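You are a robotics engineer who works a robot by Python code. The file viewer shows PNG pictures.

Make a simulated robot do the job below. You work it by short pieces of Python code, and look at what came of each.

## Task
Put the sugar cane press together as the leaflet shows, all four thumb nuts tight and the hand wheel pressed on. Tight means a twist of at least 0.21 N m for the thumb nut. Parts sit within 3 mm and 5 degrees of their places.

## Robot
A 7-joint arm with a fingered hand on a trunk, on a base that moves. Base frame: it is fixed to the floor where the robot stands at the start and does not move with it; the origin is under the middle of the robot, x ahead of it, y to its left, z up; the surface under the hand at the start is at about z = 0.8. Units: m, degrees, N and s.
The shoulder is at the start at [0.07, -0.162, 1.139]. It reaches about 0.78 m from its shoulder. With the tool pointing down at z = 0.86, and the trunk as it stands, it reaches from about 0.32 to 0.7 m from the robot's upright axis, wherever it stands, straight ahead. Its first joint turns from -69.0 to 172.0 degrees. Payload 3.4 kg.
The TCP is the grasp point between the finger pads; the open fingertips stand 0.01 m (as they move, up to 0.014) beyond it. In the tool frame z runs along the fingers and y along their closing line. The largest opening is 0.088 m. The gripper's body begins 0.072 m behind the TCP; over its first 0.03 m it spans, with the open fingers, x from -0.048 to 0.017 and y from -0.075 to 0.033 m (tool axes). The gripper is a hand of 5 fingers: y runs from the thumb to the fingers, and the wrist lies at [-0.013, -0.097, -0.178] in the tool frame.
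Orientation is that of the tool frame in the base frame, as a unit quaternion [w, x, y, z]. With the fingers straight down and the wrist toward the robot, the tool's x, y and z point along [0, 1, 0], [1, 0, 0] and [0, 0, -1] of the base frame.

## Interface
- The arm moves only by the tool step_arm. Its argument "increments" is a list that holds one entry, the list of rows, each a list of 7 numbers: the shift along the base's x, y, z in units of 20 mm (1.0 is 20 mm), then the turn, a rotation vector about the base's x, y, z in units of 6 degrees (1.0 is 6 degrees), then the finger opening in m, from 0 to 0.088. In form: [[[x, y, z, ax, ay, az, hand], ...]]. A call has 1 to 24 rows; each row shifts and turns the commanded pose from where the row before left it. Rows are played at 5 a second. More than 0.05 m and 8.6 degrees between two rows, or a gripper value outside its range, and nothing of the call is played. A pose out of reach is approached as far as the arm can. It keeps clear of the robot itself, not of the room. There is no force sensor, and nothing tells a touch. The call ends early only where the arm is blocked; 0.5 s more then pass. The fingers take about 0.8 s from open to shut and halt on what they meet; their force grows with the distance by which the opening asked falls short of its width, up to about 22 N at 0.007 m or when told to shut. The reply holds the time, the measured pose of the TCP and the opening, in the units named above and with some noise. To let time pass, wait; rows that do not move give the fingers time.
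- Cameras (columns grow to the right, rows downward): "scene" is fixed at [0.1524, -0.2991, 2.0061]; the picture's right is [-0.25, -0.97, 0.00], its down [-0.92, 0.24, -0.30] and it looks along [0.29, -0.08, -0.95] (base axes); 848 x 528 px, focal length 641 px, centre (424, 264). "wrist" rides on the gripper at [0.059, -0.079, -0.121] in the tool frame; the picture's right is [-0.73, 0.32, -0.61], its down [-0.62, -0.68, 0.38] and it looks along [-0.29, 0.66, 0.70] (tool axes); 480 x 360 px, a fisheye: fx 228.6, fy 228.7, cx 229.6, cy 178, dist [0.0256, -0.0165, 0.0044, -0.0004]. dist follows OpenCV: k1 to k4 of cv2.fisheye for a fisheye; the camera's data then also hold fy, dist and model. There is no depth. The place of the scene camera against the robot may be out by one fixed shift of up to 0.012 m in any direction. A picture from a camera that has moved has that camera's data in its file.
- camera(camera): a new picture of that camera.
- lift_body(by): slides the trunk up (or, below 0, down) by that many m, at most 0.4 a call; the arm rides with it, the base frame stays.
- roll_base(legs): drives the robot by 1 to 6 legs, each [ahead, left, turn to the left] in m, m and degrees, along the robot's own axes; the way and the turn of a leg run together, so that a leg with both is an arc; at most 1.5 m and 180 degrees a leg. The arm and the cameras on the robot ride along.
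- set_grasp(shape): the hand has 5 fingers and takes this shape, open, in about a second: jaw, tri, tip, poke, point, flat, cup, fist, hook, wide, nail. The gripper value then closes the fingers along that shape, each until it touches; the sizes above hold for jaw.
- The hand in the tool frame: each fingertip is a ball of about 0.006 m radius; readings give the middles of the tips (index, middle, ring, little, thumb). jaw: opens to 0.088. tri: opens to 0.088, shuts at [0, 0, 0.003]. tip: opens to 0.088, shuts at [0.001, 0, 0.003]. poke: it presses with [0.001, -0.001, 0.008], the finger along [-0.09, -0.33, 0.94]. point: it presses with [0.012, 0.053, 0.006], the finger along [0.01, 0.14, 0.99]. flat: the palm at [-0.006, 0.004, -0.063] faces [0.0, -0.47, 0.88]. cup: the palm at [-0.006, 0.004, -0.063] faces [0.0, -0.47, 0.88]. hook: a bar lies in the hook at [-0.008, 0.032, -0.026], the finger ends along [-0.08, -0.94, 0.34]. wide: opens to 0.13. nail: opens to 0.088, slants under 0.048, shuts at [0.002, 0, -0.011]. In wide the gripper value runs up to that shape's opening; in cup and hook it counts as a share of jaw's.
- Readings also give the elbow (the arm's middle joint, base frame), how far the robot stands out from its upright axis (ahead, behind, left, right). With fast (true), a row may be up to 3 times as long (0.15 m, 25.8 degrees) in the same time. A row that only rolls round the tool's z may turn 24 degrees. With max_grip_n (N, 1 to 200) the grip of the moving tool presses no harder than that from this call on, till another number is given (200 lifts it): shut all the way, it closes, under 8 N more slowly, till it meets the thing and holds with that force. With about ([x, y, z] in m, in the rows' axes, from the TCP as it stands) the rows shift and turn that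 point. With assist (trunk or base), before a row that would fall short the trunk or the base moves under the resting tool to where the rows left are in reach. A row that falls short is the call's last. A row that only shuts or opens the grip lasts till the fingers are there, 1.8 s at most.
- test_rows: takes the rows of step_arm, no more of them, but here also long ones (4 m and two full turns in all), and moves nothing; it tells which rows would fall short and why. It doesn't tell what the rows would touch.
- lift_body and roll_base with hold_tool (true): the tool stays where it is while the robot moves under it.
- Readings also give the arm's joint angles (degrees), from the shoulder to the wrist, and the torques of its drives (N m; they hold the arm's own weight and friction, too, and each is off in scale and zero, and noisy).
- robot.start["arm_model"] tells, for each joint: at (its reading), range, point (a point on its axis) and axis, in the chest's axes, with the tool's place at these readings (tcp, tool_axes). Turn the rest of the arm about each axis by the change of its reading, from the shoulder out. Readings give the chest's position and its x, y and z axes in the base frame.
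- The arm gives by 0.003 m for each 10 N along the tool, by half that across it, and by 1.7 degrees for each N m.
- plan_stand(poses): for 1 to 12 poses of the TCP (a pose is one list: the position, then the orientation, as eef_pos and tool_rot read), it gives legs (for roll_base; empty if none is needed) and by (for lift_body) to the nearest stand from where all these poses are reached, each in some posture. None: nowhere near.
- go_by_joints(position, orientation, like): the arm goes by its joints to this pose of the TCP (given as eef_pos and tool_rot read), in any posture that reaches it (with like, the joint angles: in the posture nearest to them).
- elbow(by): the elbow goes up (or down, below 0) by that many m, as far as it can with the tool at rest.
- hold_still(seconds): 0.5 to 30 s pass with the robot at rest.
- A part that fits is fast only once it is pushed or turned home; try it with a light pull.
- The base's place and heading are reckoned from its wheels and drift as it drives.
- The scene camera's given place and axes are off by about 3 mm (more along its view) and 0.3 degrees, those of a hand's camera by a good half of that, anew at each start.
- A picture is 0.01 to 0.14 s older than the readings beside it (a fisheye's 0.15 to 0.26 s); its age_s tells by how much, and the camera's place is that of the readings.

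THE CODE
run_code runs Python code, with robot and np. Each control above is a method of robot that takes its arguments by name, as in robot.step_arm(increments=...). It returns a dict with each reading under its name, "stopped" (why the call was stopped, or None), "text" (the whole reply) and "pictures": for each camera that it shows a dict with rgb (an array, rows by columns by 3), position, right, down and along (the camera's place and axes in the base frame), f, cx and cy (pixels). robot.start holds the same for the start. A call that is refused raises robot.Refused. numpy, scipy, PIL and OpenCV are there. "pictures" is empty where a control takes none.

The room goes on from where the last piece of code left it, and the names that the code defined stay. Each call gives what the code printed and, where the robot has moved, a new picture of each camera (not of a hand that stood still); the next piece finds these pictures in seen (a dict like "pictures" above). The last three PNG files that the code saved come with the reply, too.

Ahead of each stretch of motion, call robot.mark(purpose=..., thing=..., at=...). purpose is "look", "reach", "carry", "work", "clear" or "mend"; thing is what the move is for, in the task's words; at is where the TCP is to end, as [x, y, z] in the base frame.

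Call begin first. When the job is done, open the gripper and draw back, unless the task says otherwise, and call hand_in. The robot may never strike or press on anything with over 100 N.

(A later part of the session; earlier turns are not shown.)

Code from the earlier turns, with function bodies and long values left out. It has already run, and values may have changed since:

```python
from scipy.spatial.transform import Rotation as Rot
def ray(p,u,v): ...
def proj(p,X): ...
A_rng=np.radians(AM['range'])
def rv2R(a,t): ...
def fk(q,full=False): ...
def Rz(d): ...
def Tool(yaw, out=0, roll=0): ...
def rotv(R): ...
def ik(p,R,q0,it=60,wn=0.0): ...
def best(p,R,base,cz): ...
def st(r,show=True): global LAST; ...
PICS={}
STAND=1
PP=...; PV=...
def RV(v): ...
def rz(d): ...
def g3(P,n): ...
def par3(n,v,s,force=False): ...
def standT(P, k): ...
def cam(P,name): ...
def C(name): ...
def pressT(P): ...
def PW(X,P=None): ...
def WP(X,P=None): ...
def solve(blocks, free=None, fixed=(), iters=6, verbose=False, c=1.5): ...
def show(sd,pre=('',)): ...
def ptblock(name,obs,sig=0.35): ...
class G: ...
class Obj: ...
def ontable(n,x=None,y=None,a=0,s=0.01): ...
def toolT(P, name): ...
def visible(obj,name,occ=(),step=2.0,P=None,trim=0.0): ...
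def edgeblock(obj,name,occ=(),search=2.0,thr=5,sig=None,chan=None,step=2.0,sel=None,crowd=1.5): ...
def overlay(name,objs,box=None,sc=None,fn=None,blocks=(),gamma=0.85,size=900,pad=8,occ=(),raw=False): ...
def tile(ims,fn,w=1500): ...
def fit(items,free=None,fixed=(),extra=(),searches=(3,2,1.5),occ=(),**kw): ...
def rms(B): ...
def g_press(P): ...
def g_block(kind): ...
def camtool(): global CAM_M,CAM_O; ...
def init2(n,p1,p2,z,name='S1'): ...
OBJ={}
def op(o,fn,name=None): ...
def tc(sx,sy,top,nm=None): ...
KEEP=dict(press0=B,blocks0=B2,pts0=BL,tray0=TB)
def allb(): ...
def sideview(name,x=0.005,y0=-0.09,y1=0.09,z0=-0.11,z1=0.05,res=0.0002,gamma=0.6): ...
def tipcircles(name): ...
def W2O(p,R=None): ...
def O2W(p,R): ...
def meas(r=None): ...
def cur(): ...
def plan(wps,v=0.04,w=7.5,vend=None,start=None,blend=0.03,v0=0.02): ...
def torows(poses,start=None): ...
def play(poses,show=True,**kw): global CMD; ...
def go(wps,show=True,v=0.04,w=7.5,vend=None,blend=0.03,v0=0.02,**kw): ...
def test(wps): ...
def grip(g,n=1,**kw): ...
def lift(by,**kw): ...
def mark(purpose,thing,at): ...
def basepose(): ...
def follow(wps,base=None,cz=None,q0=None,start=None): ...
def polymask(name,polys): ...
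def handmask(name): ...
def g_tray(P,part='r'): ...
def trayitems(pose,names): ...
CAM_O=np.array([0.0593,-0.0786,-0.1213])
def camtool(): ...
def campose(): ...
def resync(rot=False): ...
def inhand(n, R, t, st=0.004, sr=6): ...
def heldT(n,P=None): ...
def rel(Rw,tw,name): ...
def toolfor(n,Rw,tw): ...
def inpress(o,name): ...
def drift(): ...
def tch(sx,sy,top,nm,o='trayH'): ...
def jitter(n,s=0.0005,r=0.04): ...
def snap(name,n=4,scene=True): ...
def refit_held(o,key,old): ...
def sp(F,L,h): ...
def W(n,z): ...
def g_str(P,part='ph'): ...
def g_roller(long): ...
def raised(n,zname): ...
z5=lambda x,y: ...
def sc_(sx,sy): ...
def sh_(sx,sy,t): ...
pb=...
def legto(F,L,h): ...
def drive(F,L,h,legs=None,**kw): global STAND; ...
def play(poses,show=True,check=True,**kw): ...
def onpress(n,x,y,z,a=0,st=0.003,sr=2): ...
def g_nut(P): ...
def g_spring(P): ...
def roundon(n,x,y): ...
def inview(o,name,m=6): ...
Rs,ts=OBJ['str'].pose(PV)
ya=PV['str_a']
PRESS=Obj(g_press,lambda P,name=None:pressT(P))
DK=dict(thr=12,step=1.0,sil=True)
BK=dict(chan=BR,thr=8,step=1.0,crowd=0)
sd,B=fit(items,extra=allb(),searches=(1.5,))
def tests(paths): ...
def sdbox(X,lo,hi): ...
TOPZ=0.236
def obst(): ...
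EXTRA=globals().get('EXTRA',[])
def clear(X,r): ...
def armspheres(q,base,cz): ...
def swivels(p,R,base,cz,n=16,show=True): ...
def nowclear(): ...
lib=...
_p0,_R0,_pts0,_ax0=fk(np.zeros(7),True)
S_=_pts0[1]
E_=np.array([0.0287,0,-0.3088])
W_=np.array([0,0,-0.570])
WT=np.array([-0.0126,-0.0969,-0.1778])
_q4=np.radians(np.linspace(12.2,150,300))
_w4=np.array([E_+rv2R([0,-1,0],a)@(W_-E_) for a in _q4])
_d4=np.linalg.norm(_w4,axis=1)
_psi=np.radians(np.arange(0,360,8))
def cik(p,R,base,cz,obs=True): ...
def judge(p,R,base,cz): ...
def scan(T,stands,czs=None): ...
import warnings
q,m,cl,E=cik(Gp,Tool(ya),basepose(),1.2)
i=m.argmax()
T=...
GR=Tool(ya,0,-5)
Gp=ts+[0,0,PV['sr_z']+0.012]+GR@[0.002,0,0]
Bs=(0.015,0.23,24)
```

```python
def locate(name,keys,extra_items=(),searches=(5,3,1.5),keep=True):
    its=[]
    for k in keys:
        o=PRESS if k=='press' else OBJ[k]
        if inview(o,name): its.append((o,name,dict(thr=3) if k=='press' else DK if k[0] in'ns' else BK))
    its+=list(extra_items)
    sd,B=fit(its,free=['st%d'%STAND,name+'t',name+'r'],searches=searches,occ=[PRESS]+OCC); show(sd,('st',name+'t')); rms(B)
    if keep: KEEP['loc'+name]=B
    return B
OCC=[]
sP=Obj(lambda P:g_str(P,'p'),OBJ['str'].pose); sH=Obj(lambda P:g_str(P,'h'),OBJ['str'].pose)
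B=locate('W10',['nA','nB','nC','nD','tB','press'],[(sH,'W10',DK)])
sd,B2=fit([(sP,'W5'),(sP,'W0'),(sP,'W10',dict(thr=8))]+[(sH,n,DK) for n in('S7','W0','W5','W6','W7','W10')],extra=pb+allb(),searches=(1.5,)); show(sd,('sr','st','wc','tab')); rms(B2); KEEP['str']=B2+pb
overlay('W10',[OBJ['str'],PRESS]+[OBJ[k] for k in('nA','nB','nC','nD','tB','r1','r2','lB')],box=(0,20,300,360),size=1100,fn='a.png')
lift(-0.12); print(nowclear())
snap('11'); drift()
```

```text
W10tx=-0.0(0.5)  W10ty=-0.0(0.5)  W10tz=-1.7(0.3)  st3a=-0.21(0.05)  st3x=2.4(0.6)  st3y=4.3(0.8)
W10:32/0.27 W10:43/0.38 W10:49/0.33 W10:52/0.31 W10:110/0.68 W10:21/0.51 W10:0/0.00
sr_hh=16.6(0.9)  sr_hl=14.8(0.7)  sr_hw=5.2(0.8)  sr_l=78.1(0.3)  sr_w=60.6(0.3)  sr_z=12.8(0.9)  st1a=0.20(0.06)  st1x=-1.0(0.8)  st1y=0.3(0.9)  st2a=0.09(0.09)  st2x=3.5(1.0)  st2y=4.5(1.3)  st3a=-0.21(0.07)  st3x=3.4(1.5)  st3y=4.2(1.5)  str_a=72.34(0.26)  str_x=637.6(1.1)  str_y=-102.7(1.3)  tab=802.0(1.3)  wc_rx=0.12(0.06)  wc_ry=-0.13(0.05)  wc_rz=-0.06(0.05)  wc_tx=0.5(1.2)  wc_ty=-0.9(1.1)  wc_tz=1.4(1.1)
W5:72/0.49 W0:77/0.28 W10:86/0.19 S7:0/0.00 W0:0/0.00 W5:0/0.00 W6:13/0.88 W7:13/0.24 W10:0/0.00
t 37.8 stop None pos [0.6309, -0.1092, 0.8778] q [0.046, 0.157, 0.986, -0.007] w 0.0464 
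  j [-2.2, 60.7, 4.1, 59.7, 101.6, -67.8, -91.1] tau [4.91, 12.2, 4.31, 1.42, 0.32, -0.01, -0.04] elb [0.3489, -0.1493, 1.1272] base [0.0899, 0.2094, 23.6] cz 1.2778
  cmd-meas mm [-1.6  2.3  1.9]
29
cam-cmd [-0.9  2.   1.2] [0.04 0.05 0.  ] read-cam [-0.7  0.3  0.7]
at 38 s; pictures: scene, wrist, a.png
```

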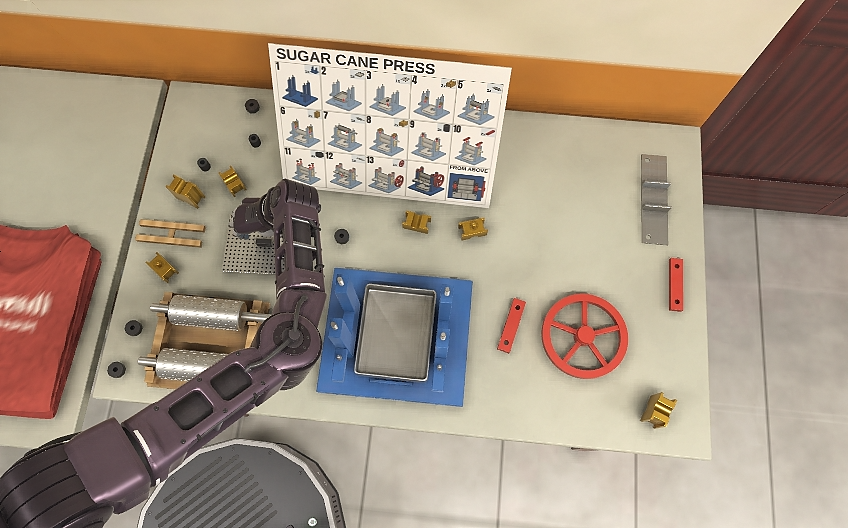

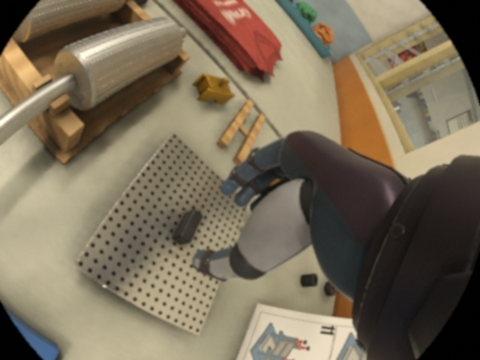

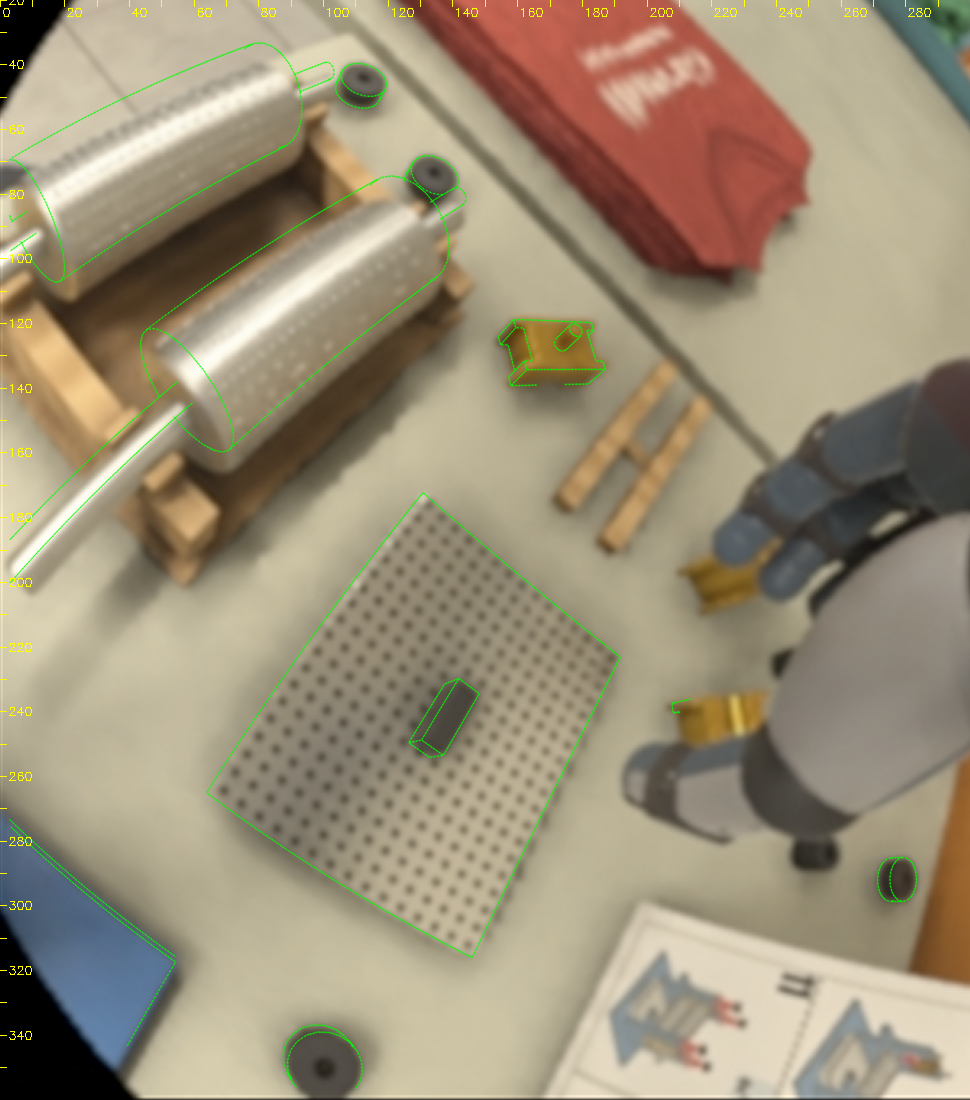

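```python
for n in PICS:
    if n[0]=='W':
        for k in 'xyz': PP[n+'t'+k]=(0,0.001); PP[n+'r'+k]=(0,0.06)
def jitter(n,s=0.001,r=0.06): par3(n+'t',[0,0,0],s); par3(n+'r',[0,0,0],r)
def g_handle(P):
    g=G(); g.box(-P['sr_hl'],P['sr_hl'],-P['sr_hw'],P['sr_hw'],P['sr_z'],P['sr_z']+P['sr_hh']); return g
sH=Obj(g_handle,OBJ['str'].pose)
del KEEP['str']
locate('W10',['nA','nB','nC','nD','tB','press'],[(sH,'W10',DK),(sP,'W10',dict(thr=8))],searches=(4,2.5,1.5))
locate('W11',['nB','sB','tB','press'],[(sH,'W11',DK),(sP,'W11',dict(thr=8))],searches=(4,2.5,1.5))
sd,B2=fit([(sP,'W5'),(sP,'W0')]+[(sH,n,DK) for n in('S7','W0','W5','W6','W7')],extra=pb+allb(),searches=(1.5,)); show(sd,('sr','st','wc','tab','sc','pr')); rms(B2); KEEP['str']=B2+pb
print({n:(g3(PV,n+'t')*1e3).round(1).tolist() for n in PICS if n[0]=='W'})
tile([overlay('W11',[OBJ['str'],PRESS]+[OBJ[k] for k in('nB','sB','tB')],box=(0,60,340,360),size=800),overlay('W10',[PRESS,OBJ['nA'],OBJ['str']],box=(0,220,160,360),size=600)],'a.png')
Rs,ts=OBJ['str'].pose(PV); ya=PV['str_a']; GR=Tool(ya,0,-5); Gp=ts+[0,0,PV['sr_z']+0.012]+GR@[0.002,0,0]
def near(p,R,cz=None):
    q,m,cl,E=cik(p,R,basepose(),cz or LAST['chest position'][2]); i=np.abs(q-LAST['joint angles']).sum(1).argmin(); return q[i].round(),int(m[i]),cl[[i-2,i,(i+2)%len(q)]].round(),E[i].round(3)
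print(near(Gp,GR),Gp,cur()[0])
```

```text
W10tx=0.0(1.0)  W10ty=-0.0(1.0)  W10tz=-1.4(0.3)  st3a=-0.21(0.07)  st3x=3.3(1.1)  st3y=4.2(1.2)
W10:32/0.25 W10:43/0.21 W10:49/0.29 W10:52/0.28 W10:108/0.64 W10:11/0.14 W10:29/1.17 W10:86/0.18
W11tx=0.0(1.0)  W11ty=-0.1(1.0)  W11tz=-2.2(0.3)  st3a=-0.24(0.08)  st3x=3.3(1.1)  st3y=1.2(1.2)
W11:23/0.46 W11:52/0.29 W11:100/0.71 W11:16/0.58 W11:45/0.51 W11:149/0.38
pr_a=-20.30(0.11)  pr_x=397.1(1.3)  pr_y=-308.4(1.4)  sc_rx=0.21(0.04)  sc_ry=-0.13(0.05)  sc_rz=-0.01(0.10)  sc_tx=3.6(1.7)  sc_ty=2.0(1.6)  sc_tz=-0.7(2.5)  sr_hh=17.2(0.4)  sr_hl=14.6(0.2)  sr_hw=5.4(0.2)  sr_l=77.9(0.3)  sr_w=60.3(0.3)  sr_z=13.2(0.5)  st1a=0.22(0.07)  st1x=-1.3(1.3)  st1y=0.1(1.3)  st2a=0.08(0.11)  st2x=3.3(1.5)  st2y=4.0(1.8)  st3a=-0.20(0.08)  st3x=2.8(1.8)  st3y=2.6(1.8)  str_a=72.34(0.22)  str_x=636.8(1.3)  str_y=-103.0(1.4)  tab=802.2(1.7)  wc_rx=0.15(0.07)  wc_ry=-0.14(0.06)  wc_rz=-0.05(0.06)  wc_tx=0.2(1.4)  wc_ty=-0.8(1.3)  wc_tz=1.2(1.4)
W5:72/0.25 W0:77/0.50 S7:34/0.12 W0:32/1.35 W5:30/0.16 W6:41/0.30 W7:42/0.73
{'W0': [-0.4, -0.3, 0.7], 'W1': [0.2, 0.7, 0.1], 'W2': [-0.0, -0.2, -0.0], 'W3': [0.0, 0.0, 0.0], 'W4': [0.0, 0.0, 0.0], 'W5': [-0.1, -0.4, 0.2], 'W6': [-0.3, -0.3, 0.7], 'W7': [-0.1, 0.0, 0.7], 'W8': [0.4, 0.2, 1.2], 'W9': [0.1, 0.1, -0.5], 'W10': [-0.1, 1.5, -1.3], 'W11': [0.1, -1.6, -1.7]}
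(array([  10.,   54.,   -1.,   44.,   97.,  -69., -102.]), 11, array([30., 32., 40.]), array([ 0.373, -0.112,  1.102])) [ 0.6349 -0.1024  0.8273] [ 0.6341 -0.1108  0.8759]
at 38 s; pictures: a.png
```

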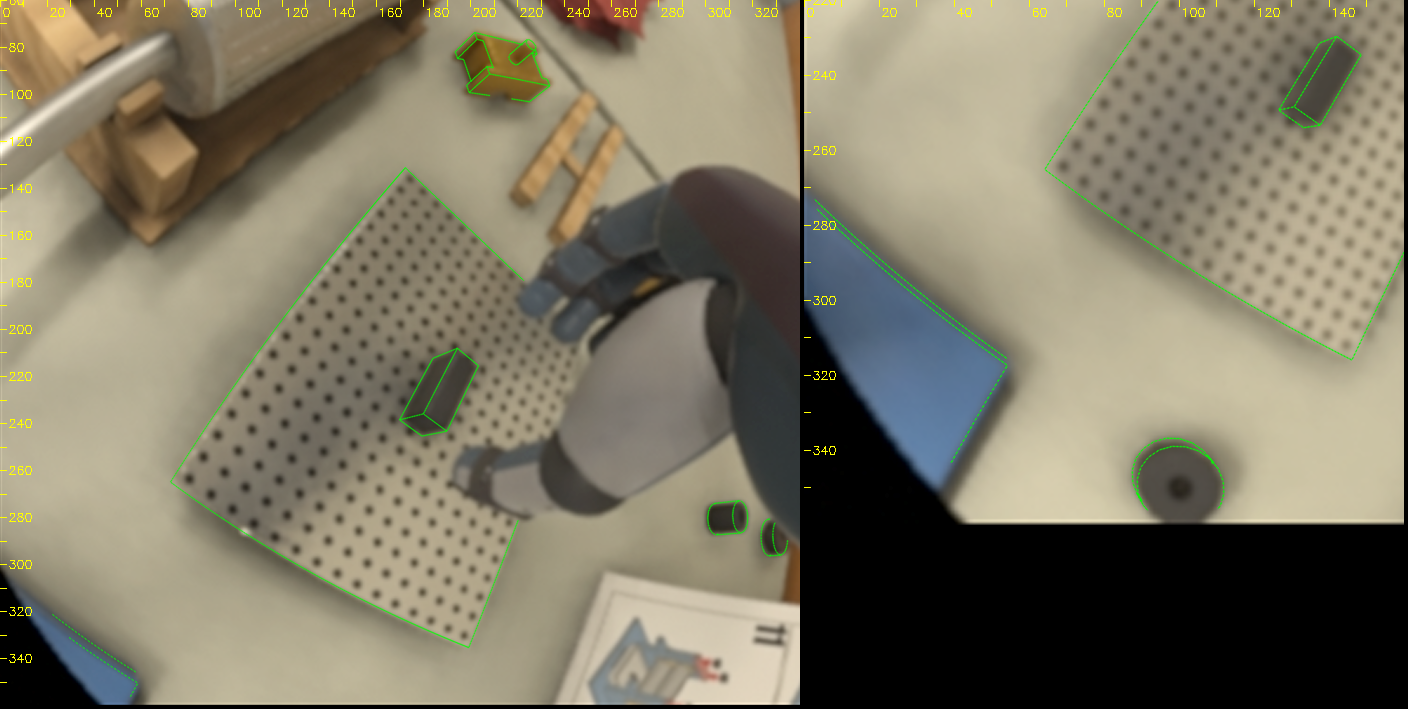

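```python
def toolT(P,name):
    n='W'+name[1:]; p=PICS[n]; M=np.array([p['right'],p['down'],p['along']],float); U,_,Vt=np.linalg.svd(M); M=U@Vt; o=np.array(p['position'],float)
    if n+'tx' in P: o=o+g3(P,n+'t'); M=RV(np.radians(g3(P,n+'r')))@M
    R=M.T@CAM_M; t=o-R@CAM_O
    Rs,ts=standT(P,p['stand']); return Rs@R,Rs@t+ts
def vsync(name,rot=True):
    R,t=toolT(PV,name); p,R=W2O(t,R); print('vsync mm',((p-CMD[0])*1e3).round(1),'deg',np.degrees(rotv(R@CMD[1].T)).round(2)); CMD[0]=p
    if rot: CMD[1]=R
vsync('W11')
mark('reach','strainer',Gp)
go([(Gp+[0,0,0.022],GR,0.044),(Gp,GR,0.044)],v=0.02,vend=0.008,blend=0.01); print(nowclear())
snap('12',scene=False)
locate('W12',['nB','sB','tB'],[(sH,'W12',DK),(sP,'W12',dict(thr=8))],searches=(4,2.5,1.5))
R,t=toolT(PV,'W12'); print('tool-goal',((t-Gp)*1e3).round(1))
overlay('W12',[OBJ['str']],box=(100,120,320,340),size=600,fn='a.png');
```

```text
vsync mm [-0.8  0.3 -0.6] deg [-0.02  0.02 -0.  ]
t 39.7 stop None pos [0.6338, -0.0977, 0.8281] q [0.045, 0.152, 0.987, -0.006] w 0.0435 
  j [6.4, 54.4, -0.8, 48.7, 97.9, -67.3, -98.8] tau [5.04, 11.77, 3.72, 2.14, 0.33, -0.01, 0.02] elb [0.3646, -0.1241, 1.1038] base [0.0899, 0.2094, 23.6] cz 1.2778
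  rows 4 err mm [0.6 5.3 0.8] deg [ 0.04 -0.23 -0.05]
27
W12tx=-0.0(1.0)  W12ty=-0.1(1.0)  W12tz=-0.4(0.3)  st3a=-0.16(0.09)  st3x=1.4(1.1)  st3y=0.8(1.3)
W12:18/1.77 W12:110/1.06 W12:1/0.62 W12:174/0.21
tool-goal [ 0.4  1.8 -0.2]
at 40 s; pictures: scene, wrist, a.png
```

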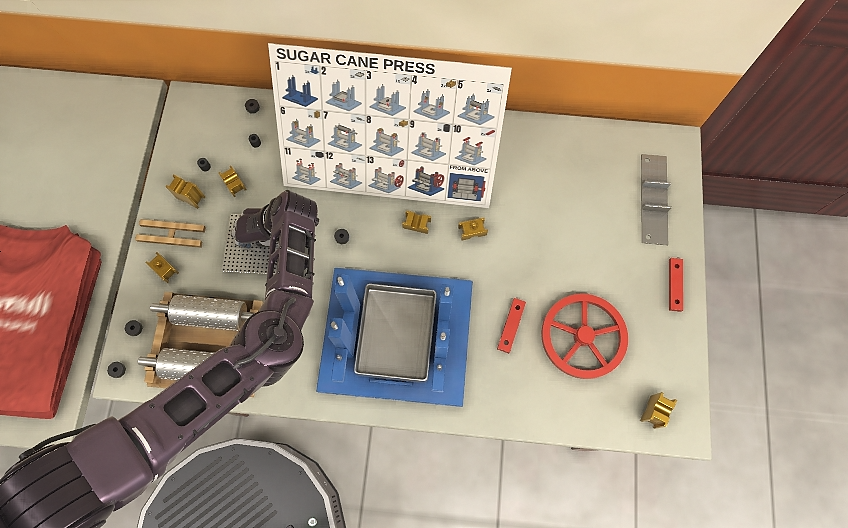

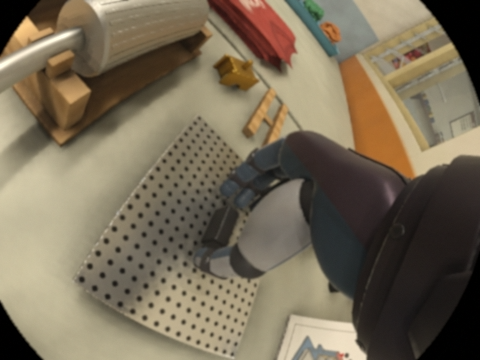

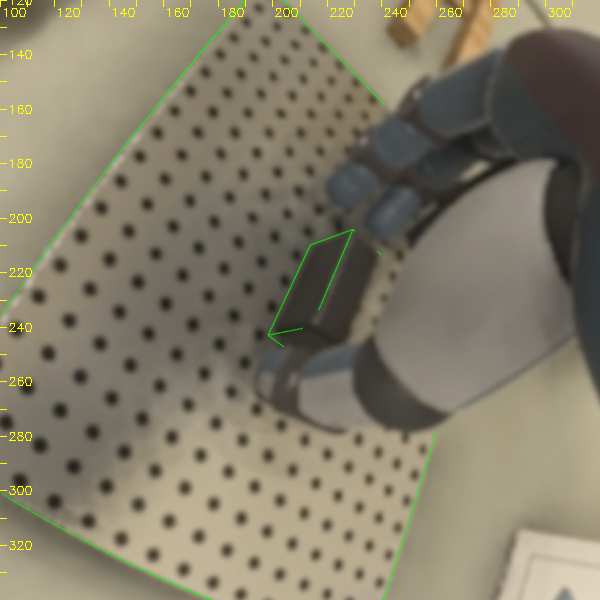

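```python
for n in PICS:
    if n[0]=='W':
        for k in 'xyz': PP[n+'t'+k]=(0,0.0015); PP[n+'r'+k]=(0,0.08)
def jitter(n,s=0.0015,r=0.08): par3(n+'t',[0,0,0],s); par3(n+'r',[0,0,0],r)
def locate(name,keys,extra_items=(),searches=(5,3,1.5),keep=True):
    its=[]
    for k in keys:
        o=PRESS if k=='press' else OBJ[k]
        if inview(o,name): its.append((o,name,dict(thr=3) if k=='press' else DK if k[0] in'ns' else BK))
    its+=list(extra_items); first=not any(k.startswith('locW') and k!='loc'+name and PICS[k[3:]]['stand']==STAND for k in KEEP)
    sd,B=fit(its,free=['st%d'%STAND]*first+[name+'t',name+'r'],searches=searches,occ=[PRESS]+OCC); show(sd,('st',name+'t')); print('  rot',g3(PV,name+'r').round(2),end=' '); rms(B)
    if keep: KEEP['loc'+name]=B
    return B
sd=solve(allb(),iters=3); print({n:(g3(PV,n+'t')*1e3).round(1).tolist() for n in PICS if n[0]=='W'}); show(sd,('st','wc','tab'))
vsync('W12')
Rs,ts=OBJ['str'].pose(PV); Ro,to=rel(Rs,ts,'W12'); print(to)
grip(0.020); print(LAST['fingertips'])
mark('carry','strainer',PW([0,0,0.04]))
go([(cur()[0]+[0,0,0.04],None)],v=0.015,v0=0.006)
snap('13'); print(LAST['fingertips'])
to[1]=0
pose=inhand('sH',Ro,to,0.003,4); OBJ['strH']=Obj(g_str,pose)
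sd,B=fit([(Obj(lambda P:g_str(P,'p'),pose),'W13',dict(thr=6)),(Obj(g_handle,pose),'W13',DK)],free=['sH_'],searches=(6,4,2.5,1.5)); show(sd); rms(B); print(inpress(OBJ['strH'],'W13'))
overlay('W13',[OBJ['strH']],size=700,blocks=B,fn='a.png');
```

```text
{'W0': [-0.4, -0.4, 0.8], 'W1': [0.4, 0.9, 0.3], 'W2': [-0.1, -0.5, -0.1], 'W3': [0.0, 0.0, 0.0], 'W4': [0.0, 0.0, 0.0], 'W5': [-0.0, -0.3, 0.4], 'W6': [-0.3, -0.3, 0.8], 'W7': [-0.4, -0.0, 0.9], 'W8': [0.3, 0.1, 1.2], 'W9': [0.2, 0.2, -0.6], 'W10': [0.2, 2.1, -1.5], 'W11': [0.5, -1.2, -1.9], 'W12': [-0.8, -1.0, -0.4]}
st1a=0.23(0.09)  st1x=-1.6(1.6)  st1y=-0.3(1.7)  st2a=0.08(0.13)  st2x=3.1(2.0)  st2y=3.9(2.3)  st3a=-0.18(0.10)  st3x=1.8(2.0)  st3y=2.2(2.0)  str_a=72.35(0.21)  str_x=636.1(1.4)  str_y=-103.2(1.5)  tab=802.0(1.9)  wc_rx=0.18(0.08)  wc_ry=-0.14(0.07)  wc_rz=-0.03(0.07)  wc_tx=0.1(1.5)  wc_ty=-0.6(1.4)  wc_tz=0.9(1.5)
vsync mm [ 0.8  2.2 -0.2] deg [ 0.01 -0.26 -0.08]
[ 0.0002 -0.0024  0.0252]
t 41.0 stop None pos [0.6337, -0.0975, 0.828] q [0.045, 0.152, 0.987, -0.005] w 0.0202 
  j [6.5, 54.3, -0.8, 48.6, 98.0, -67.4, -99.0] tau [6.06, 11.85, 3.82, 1.52, 0.3, -0.01, -0.01] elb [0.3646, -0.1241, 1.1038] base [0.0899, 0.2094, 23.6] cz 1.2778
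  rows 1 err mm [-0.3  3.3  0.9] deg [0.14 0.01 0.04]
[[0.005, 0.0073, 0.0013], [-0.0091, 0.0227, 0.0037], [-0.0224, 0.0114, 0.0002], [-0.036, 0.0135, -0.0104], [-0.0001, -0.013, 0.0009]]
t 42.1 stop None pos [0.6336, -0.1019, 0.8685] q [0.045, 0.152, 0.987, -0.006] w 0.0209 
  j [-0.2, 59.1, 3.2, 59.2, 99.7, -67.8, -91.2] tau [5.71, 12.45, 4.6, 1.75, 0.48, -0.05, -0.04] elb [0.3493, -0.1424, 1.1186] base [0.0899, 0.2094, 23.6] cz 1.2778
  rows 3 err mm [-0.4 -1.1  1.4] deg [0.03 0.03 0.03]
[[0.005, 0.011, 0.0029], [-0.0086, 0.0195, 0.0043], [-0.023, 0.0084, -0.0003], [-0.0359, 0.0114, -0.0108], [0.0013, -0.0176, 0.0018]]
sH_rx=-0.03(1.09)  sH_ry=-2.15(0.84)  sH_rz=-7.65(0.46)  sH_tx=3.0(0.4)  sH_ty=-3.9(0.4)  sH_tz=-3.6(0.6)
W13:123/0.56 W13:0/0.00
(array([157.3, 280.7,  38.1]), array([ 1.8, -1.8, 85. ]))
at 42 s; pictures: scene, wrist, a.png
```

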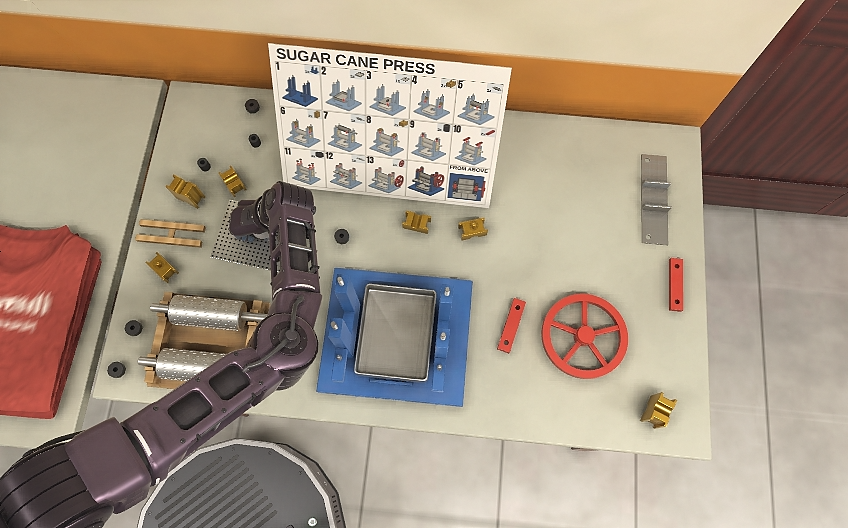

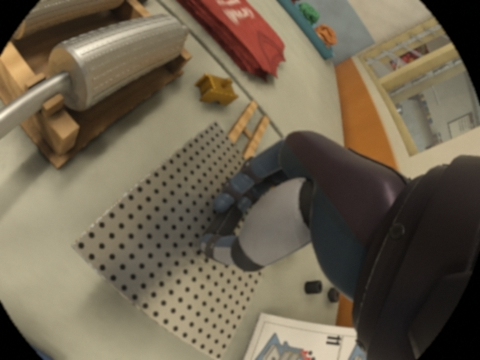

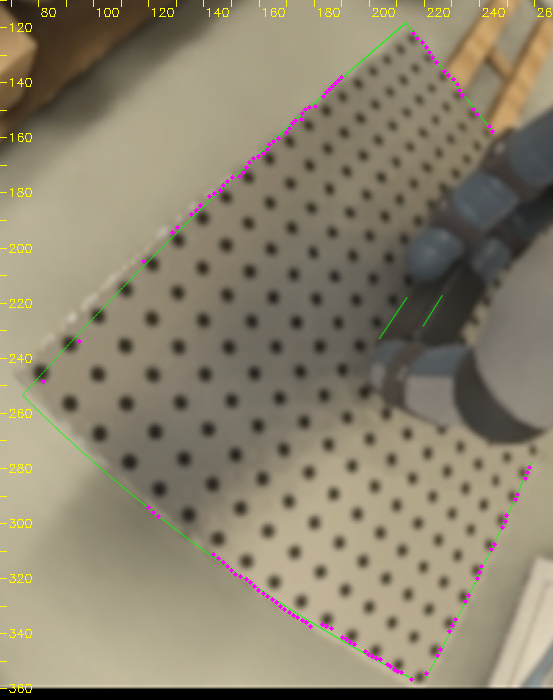

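```python
from scipy.ndimage import gaussian_filter, minimum_filter
def dots(name,o,thr=6,s=1.2):
    g=PICS[name]['rgb'].astype(float).mean(2); d=gaussian_filter(g,s*0.6)-gaussian_filter(g,s*2); mn=minimum_filter(d,3); v,u=np.nonzero((d==mn)&(d<-thr)); k=(u>1)&(v>1)&(u<g.shape[1]-2)&(v<g.shape[0]-2); u,v=u[k],v[k]
    if PICS[name].get('mask') is not None: k=~PICS[name]['mask'][v,u]; u,v=u[k],v[k]
    du=0.5*(d[v,u-1]-d[v,u+1])/(d[v,u-1]-2*d[v,u]+d[v,u+1]); dv=0.5*(d[v-1,u]-d[v+1,u])/(d[v-1,u]-2*d[v,u]+d[v+1,u]); uv=np.c_[u+du,v+dv]
    c=C(name); R,t=o.pose(PV,name); oo=(c['position']-t)@R; dd=ray(c,*uv.T)@R; X=oo+dd*((PV['sr_z']-oo[2])/dd[:,2])[:,None]
    k=(np.abs(X[:,0])<0.075)&(np.abs(X[:,1])<0.058)&((np.abs(X[:,0])>0.03)|(np.abs(X[:,1])>0.025))&(dd[:,2]<0)
    return uv[k],X[k]
uv,X=dots('W12',OBJ['str'])
res=[]
for ax in(0,1):
    ps=np.arange(0.007,0.0095,0.00001); z=np.exp(2j*np.pi*X[:,ax][None]/ps[:,None]).mean(1); i=np.abs(z).argmax(); res.append((ps[i],np.angle(z[i])/2/np.pi*ps[i],abs(z[i])))
print(len(uv),res)
GP=np.array([r[0] for r in res]); G0=np.array([r[1] for r in res])
def dotblock(name,o,tol=0.003,**kw):
    uv,X=dots(name,o,**kw); Gx=np.round((X[:,:2]-G0)/GP)*GP+G0; k=np.linalg.norm(Gx-X[:,:2],axis=1)<tol; uv,Gx=uv[k],Gx[k]
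    def f(P):
        R,t=o.pose(P,name); return ((proj(cam(P,name),np.c_[Gx,np.full(len(Gx),P['sr_z'])]@R.T+t)-uv)/0.6).ravel()
    f.name=name; f.m=uv; f.sig=0.6; f.wt=1; f.c=0.5; return f
o=OBJ['strH']
def sc2(sx,sy,nm): return op(o,lambda P:[sx*P['sr_l'],sy*P['sr_w'],P['sr_z']],nm)
for sx in(1,-1):
    for sy in(1,-1): print(sx,sy,proj(C('W13'),sc2(sx,sy,'W13')(PV)))
cb=ptblock('W13',[(sc2(1,1,'W13'),(212.5,118.5)),(sc2(-1,1,'W13'),(70.5,246.5)),(sc2(-1,-1,'W13'),(217.5,357.5))],1.0)
solve([cb],free=['sH_'],iters=6)
for i in range(3):
    db=dotblock('W13',o); sd=solve([db,cb],free=['sH_'],iters=3)
show(sd); rms([db]); print(inpress(o,'W13'))
overlay('W13',[o],size=600,blocks=[db],fn='a.png');
```

```text
155 [(np.float64(0.008289999999999947), np.float64(0.0008049515411057353), np.float64(0.9888139655792978)), (np.float64(0.008069999999999956), np.float64(-0.000411374065735548), np.float64(0.9917108755593945))]
1 1 [213.0579 118.1353]
1 -1 [285.9547 210.9917]
-1 1 [ 74.003  253.2807]
-1 -1 [219.207  358.0204]
sH_rx=-0.98(0.14)  sH_ry=0.04(0.11)  sH_rz=-10.04(0.05)  sH_tx=1.7(0.1)  sH_ty=-2.3(0.1)  sH_tz=-1.0(0.1)
W13:152/0.09
(array([155.8, 279.3,  40.7]), array([-0.7, -0.8, 82.6]))
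at 42 s; pictures: a.png
```

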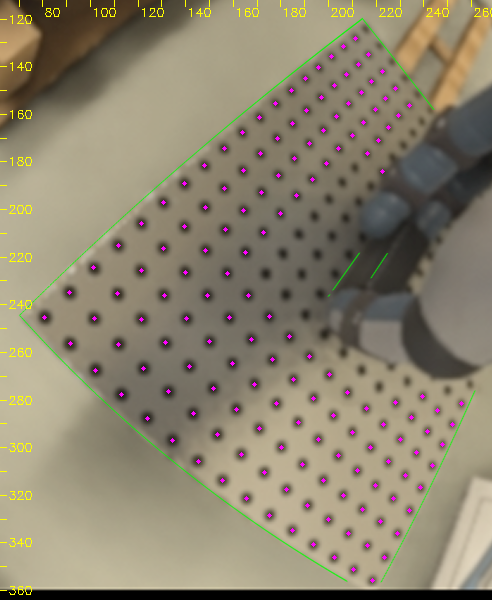

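```python
for i in range(2):
    db=dotblock('W13',o); sd=solve([db],free=['sH_'],iters=3); G0[:]=0
Rp,tp=pressT(PV); Rtr,ttr=OBJ['trayP'].pose(PV)
p1,R1=toolfor('sH',Rp,PW([0.0007,0,0.265])); p2,R2=toolfor('sH',Rp,PW([0.0007,0,0.014]))
for cz in(1.35,1.4,1.44): print(cz,judge(p1,R1,basepose(),cz),judge(p2,R2,basepose(),cz))
lift(0.13)
p,R=cur(); mid=(p+p1)/2; mid=p+(p1-p)*0.25; mid[2]=p1[2]-0.005
Rm=RV(rotv(R1@R.T)*0.35)@R
go([(mid,Rm),(p1,R1)],v=0.032,w=7)
snap('14'); print(nowclear())
```

```text
1.35 (22, 149, 149) (14, 21, 21)
1.4 (18, 149, 149) (24, 21, 21)
1.44 (15, 149, 149) None
t 44.2 stop None pos [0.6345, -0.1001, 0.9989] q [0.045, 0.152, 0.987, -0.006] w 0.0187 
  j [-0.5, 59.7, 2.5, 59.6, 100.7, -67.3, -91.0] tau [4.92, 13.07, 5.16, 2.15, 0.51, 0.02, 0.05] elb [0.3515, -0.1452, 1.2505] base [0.0899, 0.2094, 23.6] cz 1.4059
  cmd-meas mm [0.5 0.7 1.8]
t 48.1 stop None pos [0.3943, -0.3061, 1.0976] q [0.026, 0.766, 0.641, -0.025] w 0.0209 
  j [-53.5, 24.4, 78.0, 102.0, 67.8, -64.1, -22.2] tau [-5.36, 6.59, 5.68, 2.49, 0.09, 0.52, 0.0] elb [0.0846, -0.1345, 1.2406] base [0.0899, 0.2094, 23.6] cz 1.4064
  rows 13 err mm [-1.  -0.9  4.4] deg [ 0.11 -0.24  0.  ]
155
at 48 s; pictures: scene, wrist
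```

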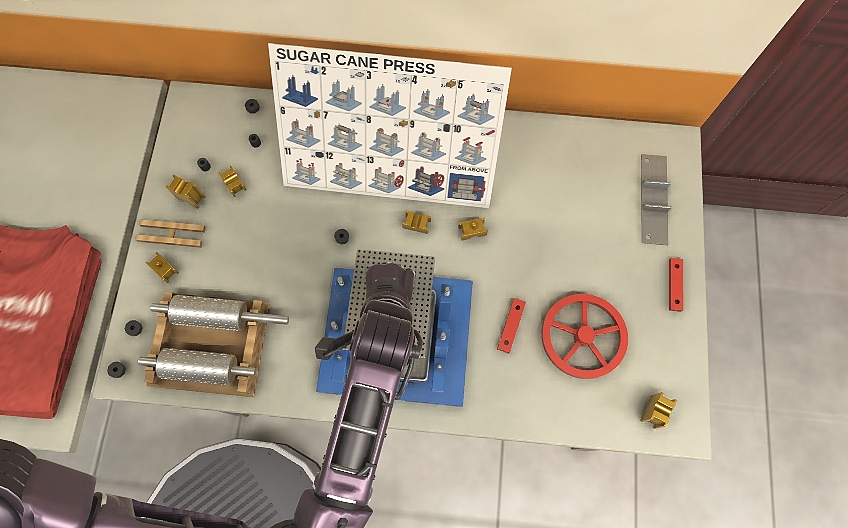

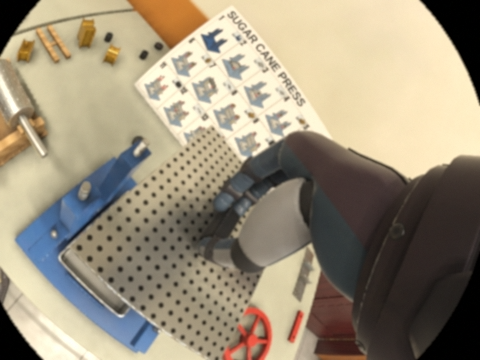

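```python
o=OBJ['strH']; refit_held(o,'sH14','sH')
for i in range(3):
    db=dotblock('W14',o); sd=solve([db],free=['sH14'],iters=3)
show(sd); rms([db])
OCC=[o,OBJ['trayP']]
B=locate('W14',['press','nA','nB','sA','sB','tB','lB','mL'])
polymask('S14',[[(312,528),(345,380),(310,360),(315,335),(358,320),(364,262),(415,262),(416,320),(424,385),(400,400),(375,528)]])
for i in range(2):
    ds=dotblock('S14',o,s=0.9,thr=10); sd=solve(allb()+[db,ds],iters=3)
rms([ds]); show(sd,('sc','wc','st3','tab','W14t','pr')); print(inpress(o,'W14'))
KEEP['strH14']=[db,ds]
tile([overlay('W14',[o,PRESS],box=(5,110,220,360),size=700),overlay('S14',[o,PRESS],blocks=[ds],size=500)],'a.png')
vsync('W14')
Rp,tp=pressT(PV); p1,R1=toolfor('sH14',Rp,PW([0.0007,0,0.22])); p2,R2=toolfor('sH14',Rp,PW([0.0007,0,0.05]))
print(near(p2,R2),near(p2-[0,0,0.037],R2))
```

```text
sH14_rx=-0.27(0.21)  sH14_ry=-1.88(0.17)  sH14_rz=-0.23(0.06)  sH14_tx=-1.5(0.1)  sH14_ty=-0.6(0.1)  sH14_tz=0.2(0.2)
W14:140/0.51
W14tx=-2.1(0.3)  W14ty=0.7(0.2)  W14tz=0.8(0.3)
  rot [-0.1   0.02  0.01] W14:407/0.51 W14:26/0.40 W14:30/0.19 W14:30/0.21 W14:28/0.17 W14:67/0.77 W14:38/0.48 W14:78/1.05
S14:92/0.20
W14tx=-1.8(1.2)  W14ty=-0.1(1.2)  W14tz=1.1(0.6)  pr_a=-20.29(0.12)  pr_x=395.3(1.3)  pr_y=-310.5(1.3)  sc_rx=0.24(0.04)  sc_ry=-0.14(0.05)  sc_rz=0.01(0.11)  sc_tx=0.5(1.6)  sc_ty=0.1(1.6)  sc_tz=6.4(1.9)  st3a=-0.16(0.09)  st3x=0.4(1.6)  st3y=2.4(1.6)  tab=799.9(1.6)  wc_rx=0.15(0.08)  wc_ry=-0.14(0.06)  wc_rz=-0.03(0.07)  wc_tx=0.6(1.2)  wc_ty=0.5(1.0)  wc_tz=0.4(1.2)
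(array([ -3.4,  -1.5, 269.1]), array([-0.4, -0.9, -0.3]))
vsync mm [-1.6 -1.2  3.1] deg [ 0.24 -0.24  0.08]
(array([-27.,  24.,  66.,  58.,  67., -46., -61.]), 34, array([21., 21., 21.]), array([ 0.171, -0.088,  1.159])) (array([-19.,  26.,  73.,  43.,  66., -46., -76.]), 35, array([21., 21., 21.]), array([ 0.21 , -0.084,  1.152]))
at 48 s; pictures: a.png
```

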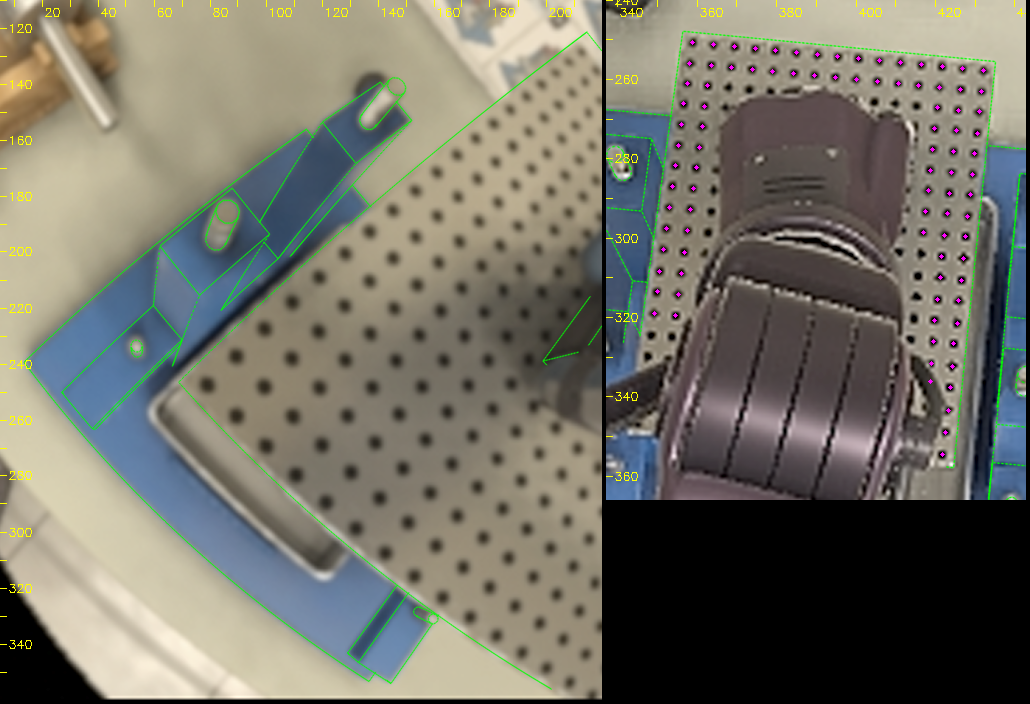

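```python
del KEEP['strH14']; sd=solve(allb(),iters=3); show(sd,('sc','wc','st3','tab','W14t','pr'))
PP.update({'sH14_'+a+k:(0,s) for k in'xyz' for a,s in(('t',0.005),('r',4))})
for i in range(4):
    db=dotblock('W14',o); sd=solve([db],free=['sH14'],iters=6)
show(sd); rms([db]); print(inpress(o,'W14'))
vsync('W14')
Rp,tp=pressT(PV); p1,R1=toolfor('sH14',Rp,PW([0.0007,0,0.22])); p2,R2=toolfor('sH14',Rp,PW([0.0007,0,0.05]))
go([(p1,R1),(p2,R2)],v=0.028,blend=0.01); print(nowclear())
snap('15')
refit_held(o,'sH15','sH14')
for i in range(4):
    db=dotblock('W15',o,thr=4); sd=solve([db],free=['sH15'],iters=6)
show(sd); rms([db])
B=locate('W15',['press'],trayitems(OBJ['trayP'].pose,['W15'])[:1],searches=(4,2,1.5)); print(inpress(o,'W15'))
tile([overlay('W15',[o,PRESS,OBJ['trayP']],box=(20,20,330,360),size=900,blocks=[db])],'a.png')
```

```text
W14tx=-0.8(1.2)  W14ty=0.4(1.2)  W14tz=0.6(0.6)  pr_a=-20.30(0.12)  pr_x=396.1(1.4)  pr_y=-308.9(1.4)  sc_rx=0.21(0.04)  sc_ry=-0.13(0.05)  sc_rz=0.00(0.11)  sc_tx=2.9(1.8)  sc_ty=1.5(1.7)  sc_tz=-1.5(2.7)  st3a=-0.16(0.09)  st3x=0.7(1.6)  st3y=2.5(1.6)  tab=802.0(1.9)  wc_rx=0.15(0.08)  wc_ry=-0.14(0.06)  wc_rz=-0.03(0.07)  wc_tx=0.3(1.4)  wc_ty=0.3(1.1)  wc_tz=0.6(1.3)
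sH14_rx=-1.00(0.14)  sH14_ry=0.86(0.11)  sH14_rz=-0.44(0.04)  sH14_tx=-2.5(0.1)  sH14_ty=-1.7(0.1)  sH14_tz=-2.7(0.1)
W14:158/0.10
(array([ -2.8,  -1.9, 264.8]), array([-0.7,  0.7, -0.3]))
vsync mm [ 1.   0.5 -0.5] deg [-0.01  0.02  0.01]
t 50.5 stop None pos [0.3965, -0.3047, 0.879] q [0.026, 0.764, 0.644, -0.017] w 0.02 
  j [-32.0, 23.2, 60.9, 61.4, 73.4, -41.4, -58.9] tau [-4.06, 8.68, 3.79, 3.36, 0.19, 0.31, 0.08] elb [0.1531, -0.0946, 1.1705] base [0.0899, 0.2094, 23.6] cz 1.4064
  rows 9 err mm [-1.7  0.8 -1.9] deg [0.06 0.22 0.03]
27
sH15_rx=-0.54(0.13)  sH15_ry=0.63(0.11)  sH15_rz=0.28(0.04)  sH15_tx=-0.6(0.1)  sH15_ty=-0.2(0.1)  sH15_tz=-0.8(0.1)
W15:158/0.09
W15tx=-0.2(0.2)  W15ty=0.8(0.1)  W15tz=-0.7(0.2)
  rot [0.05 0.01 0.05] W15:932/0.45 W15:130/0.75
(array([-1.6, -0. , 46.5]), array([-0.6,  0.9,  0.5]))
at 50 s; pictures: scene, wrist, a.png
```

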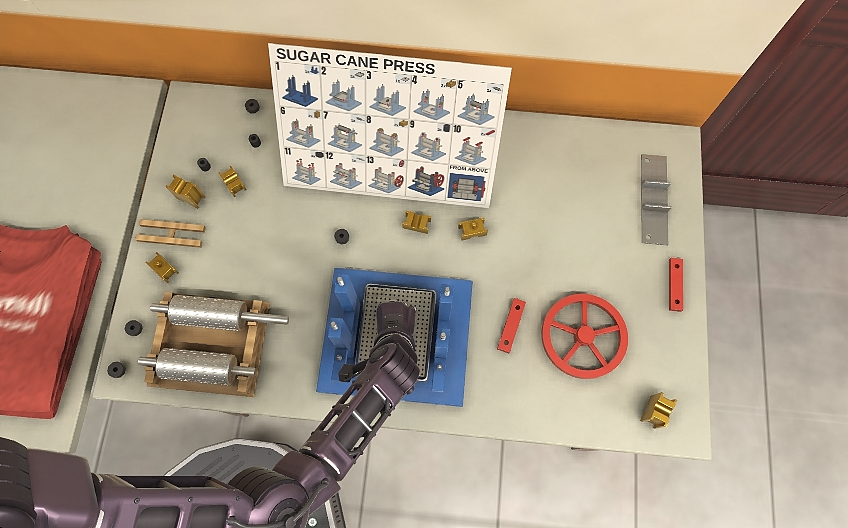

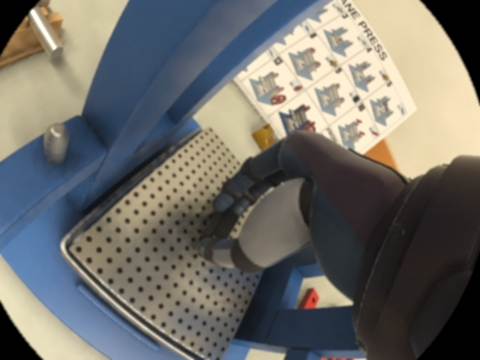

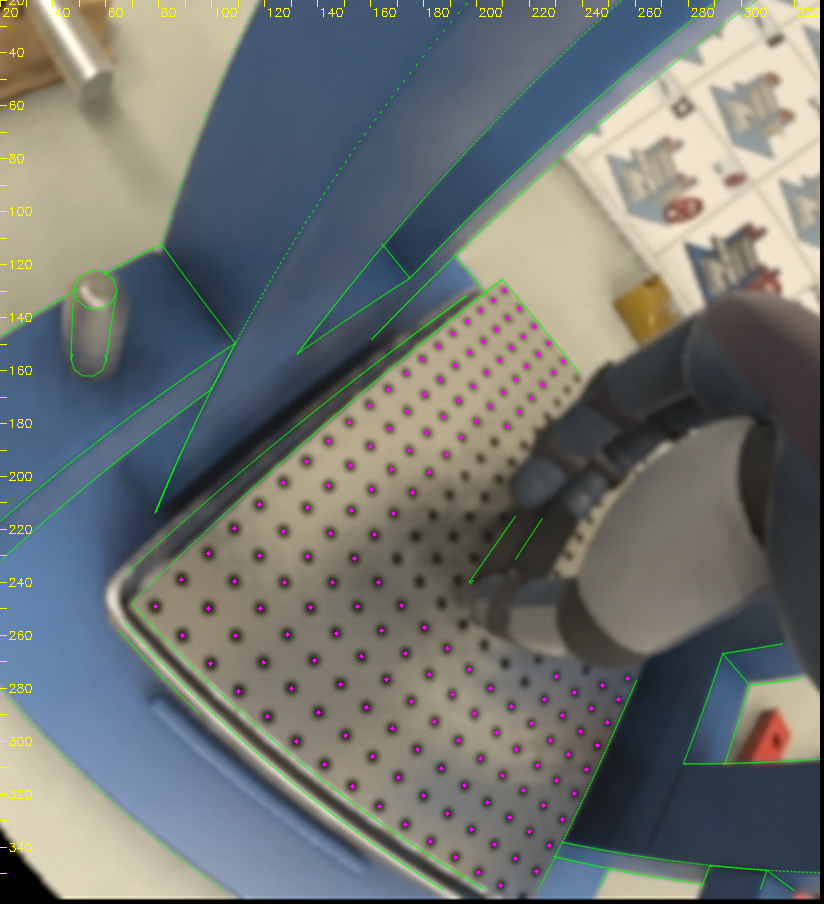

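```python
vsync('W15')
Rp,tp=pressT(PV); p1,R1=toolfor('sH15',Rp,PW([0.0007,0,0.038])); p2,R2=toolfor('sH15',Rp,PW([0.0007,0,0.0135]))
go([(p1,R1),(p2,R2)],v=0.01,vend=0.004,blend=0.003); print(nowclear())
snap('16')
refit_held(o,'sH16','sH15')
for i in range(4):
    db=dotblock('W16',o,thr=4); sd=solve([db],free=['sH16'],iters=6)
show(sd); rms([db])
B=locate('W16',['press'],searches=(4,2,1.5)); print(inpress(o,'W16'))
```

```text
vsync mm [-1.4  0.7 -2.7] deg [-0.    0.28  0.17]
t 51.7 stop None pos [0.3987, -0.3052, 0.8478] q [0.031, 0.767, 0.641, -0.008] w 0.0207 
  j [-26.0, 25.0, 62.0, 48.5, 79.8, -39.7, -72.5] tau [-3.53, 7.84, 2.42, 2.43, -0.03, 0.14, 0.02] elb [0.1813, -0.0934, 1.1562] base [0.0899, 0.2094, 23.6] cz 1.4077
  rows 4 err mm [0.3 0.5 2.5] deg [ 0.01 -0.17 -0.14]
27
sH16_rx=0.05(0.13)  sH16_ry=0.21(0.11)  sH16_rz=-0.06(0.04)  sH16_tx=-0.0(0.1)  sH16_ty=0.3(0.1)  sH16_tz=2.4(0.1)
W16:156/0.11
W16tx=0.2(0.1)  W16ty=0.5(0.1)  W16tz=0.8(0.1)
  rot [-0.07  0.01  0.03] W16:677/0.60
(array([ 1.2,  1.1, 18.3]), array([0. , 0.2, 0. ]))
at 52 s; pictures: scene, wrist
```

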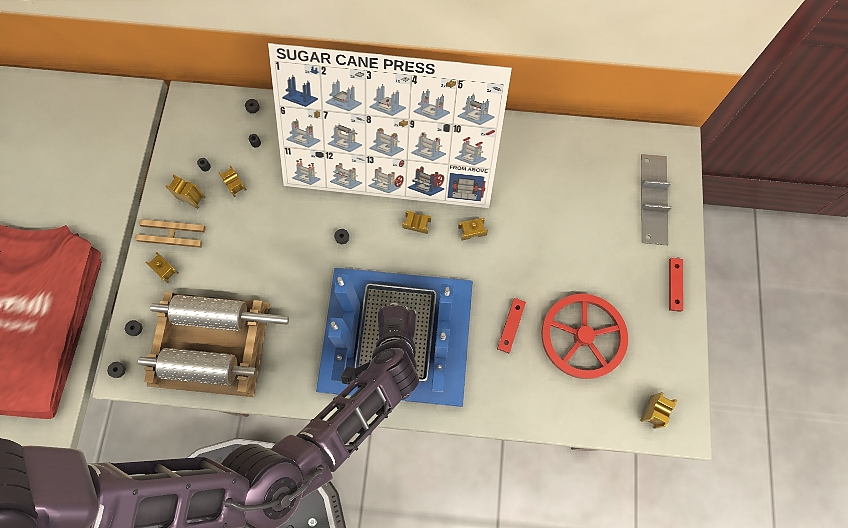

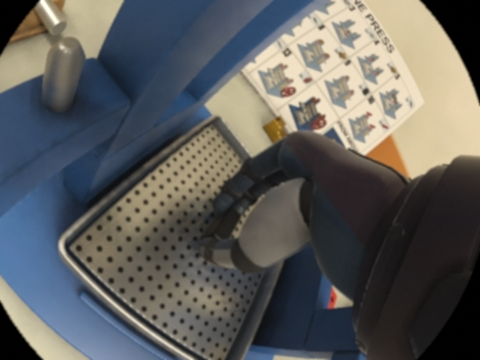

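```python
def hit(name,o,uv,ax,val):
    c=C(name); R,t=o.pose(PV,name); oo=(c['position']-t)@R; d=ray(c,*uv)@R; return ((oo+d*(val-oo[ax])/d[ax])*1e3).round(1)
print(hit('W3',OBJ['tray'],(214,143.5),0,0.0825),hit('W2',OBJ['tray'],(205,193),0,0.0825),hit('S1',OBJ['tray0'],(591,161.3),0,0.0825))
tile([overlay('W16',[o,OBJ['trayP']],box=(40,100,300,360),size=740,raw=True,occ=[PRESS])],'a.png')
```

```text
[82.5 15.6  1.8] [82.5 28.6  4. ] [82.5  1.1 -2.1]
at 52 s; pictures: a.png
```

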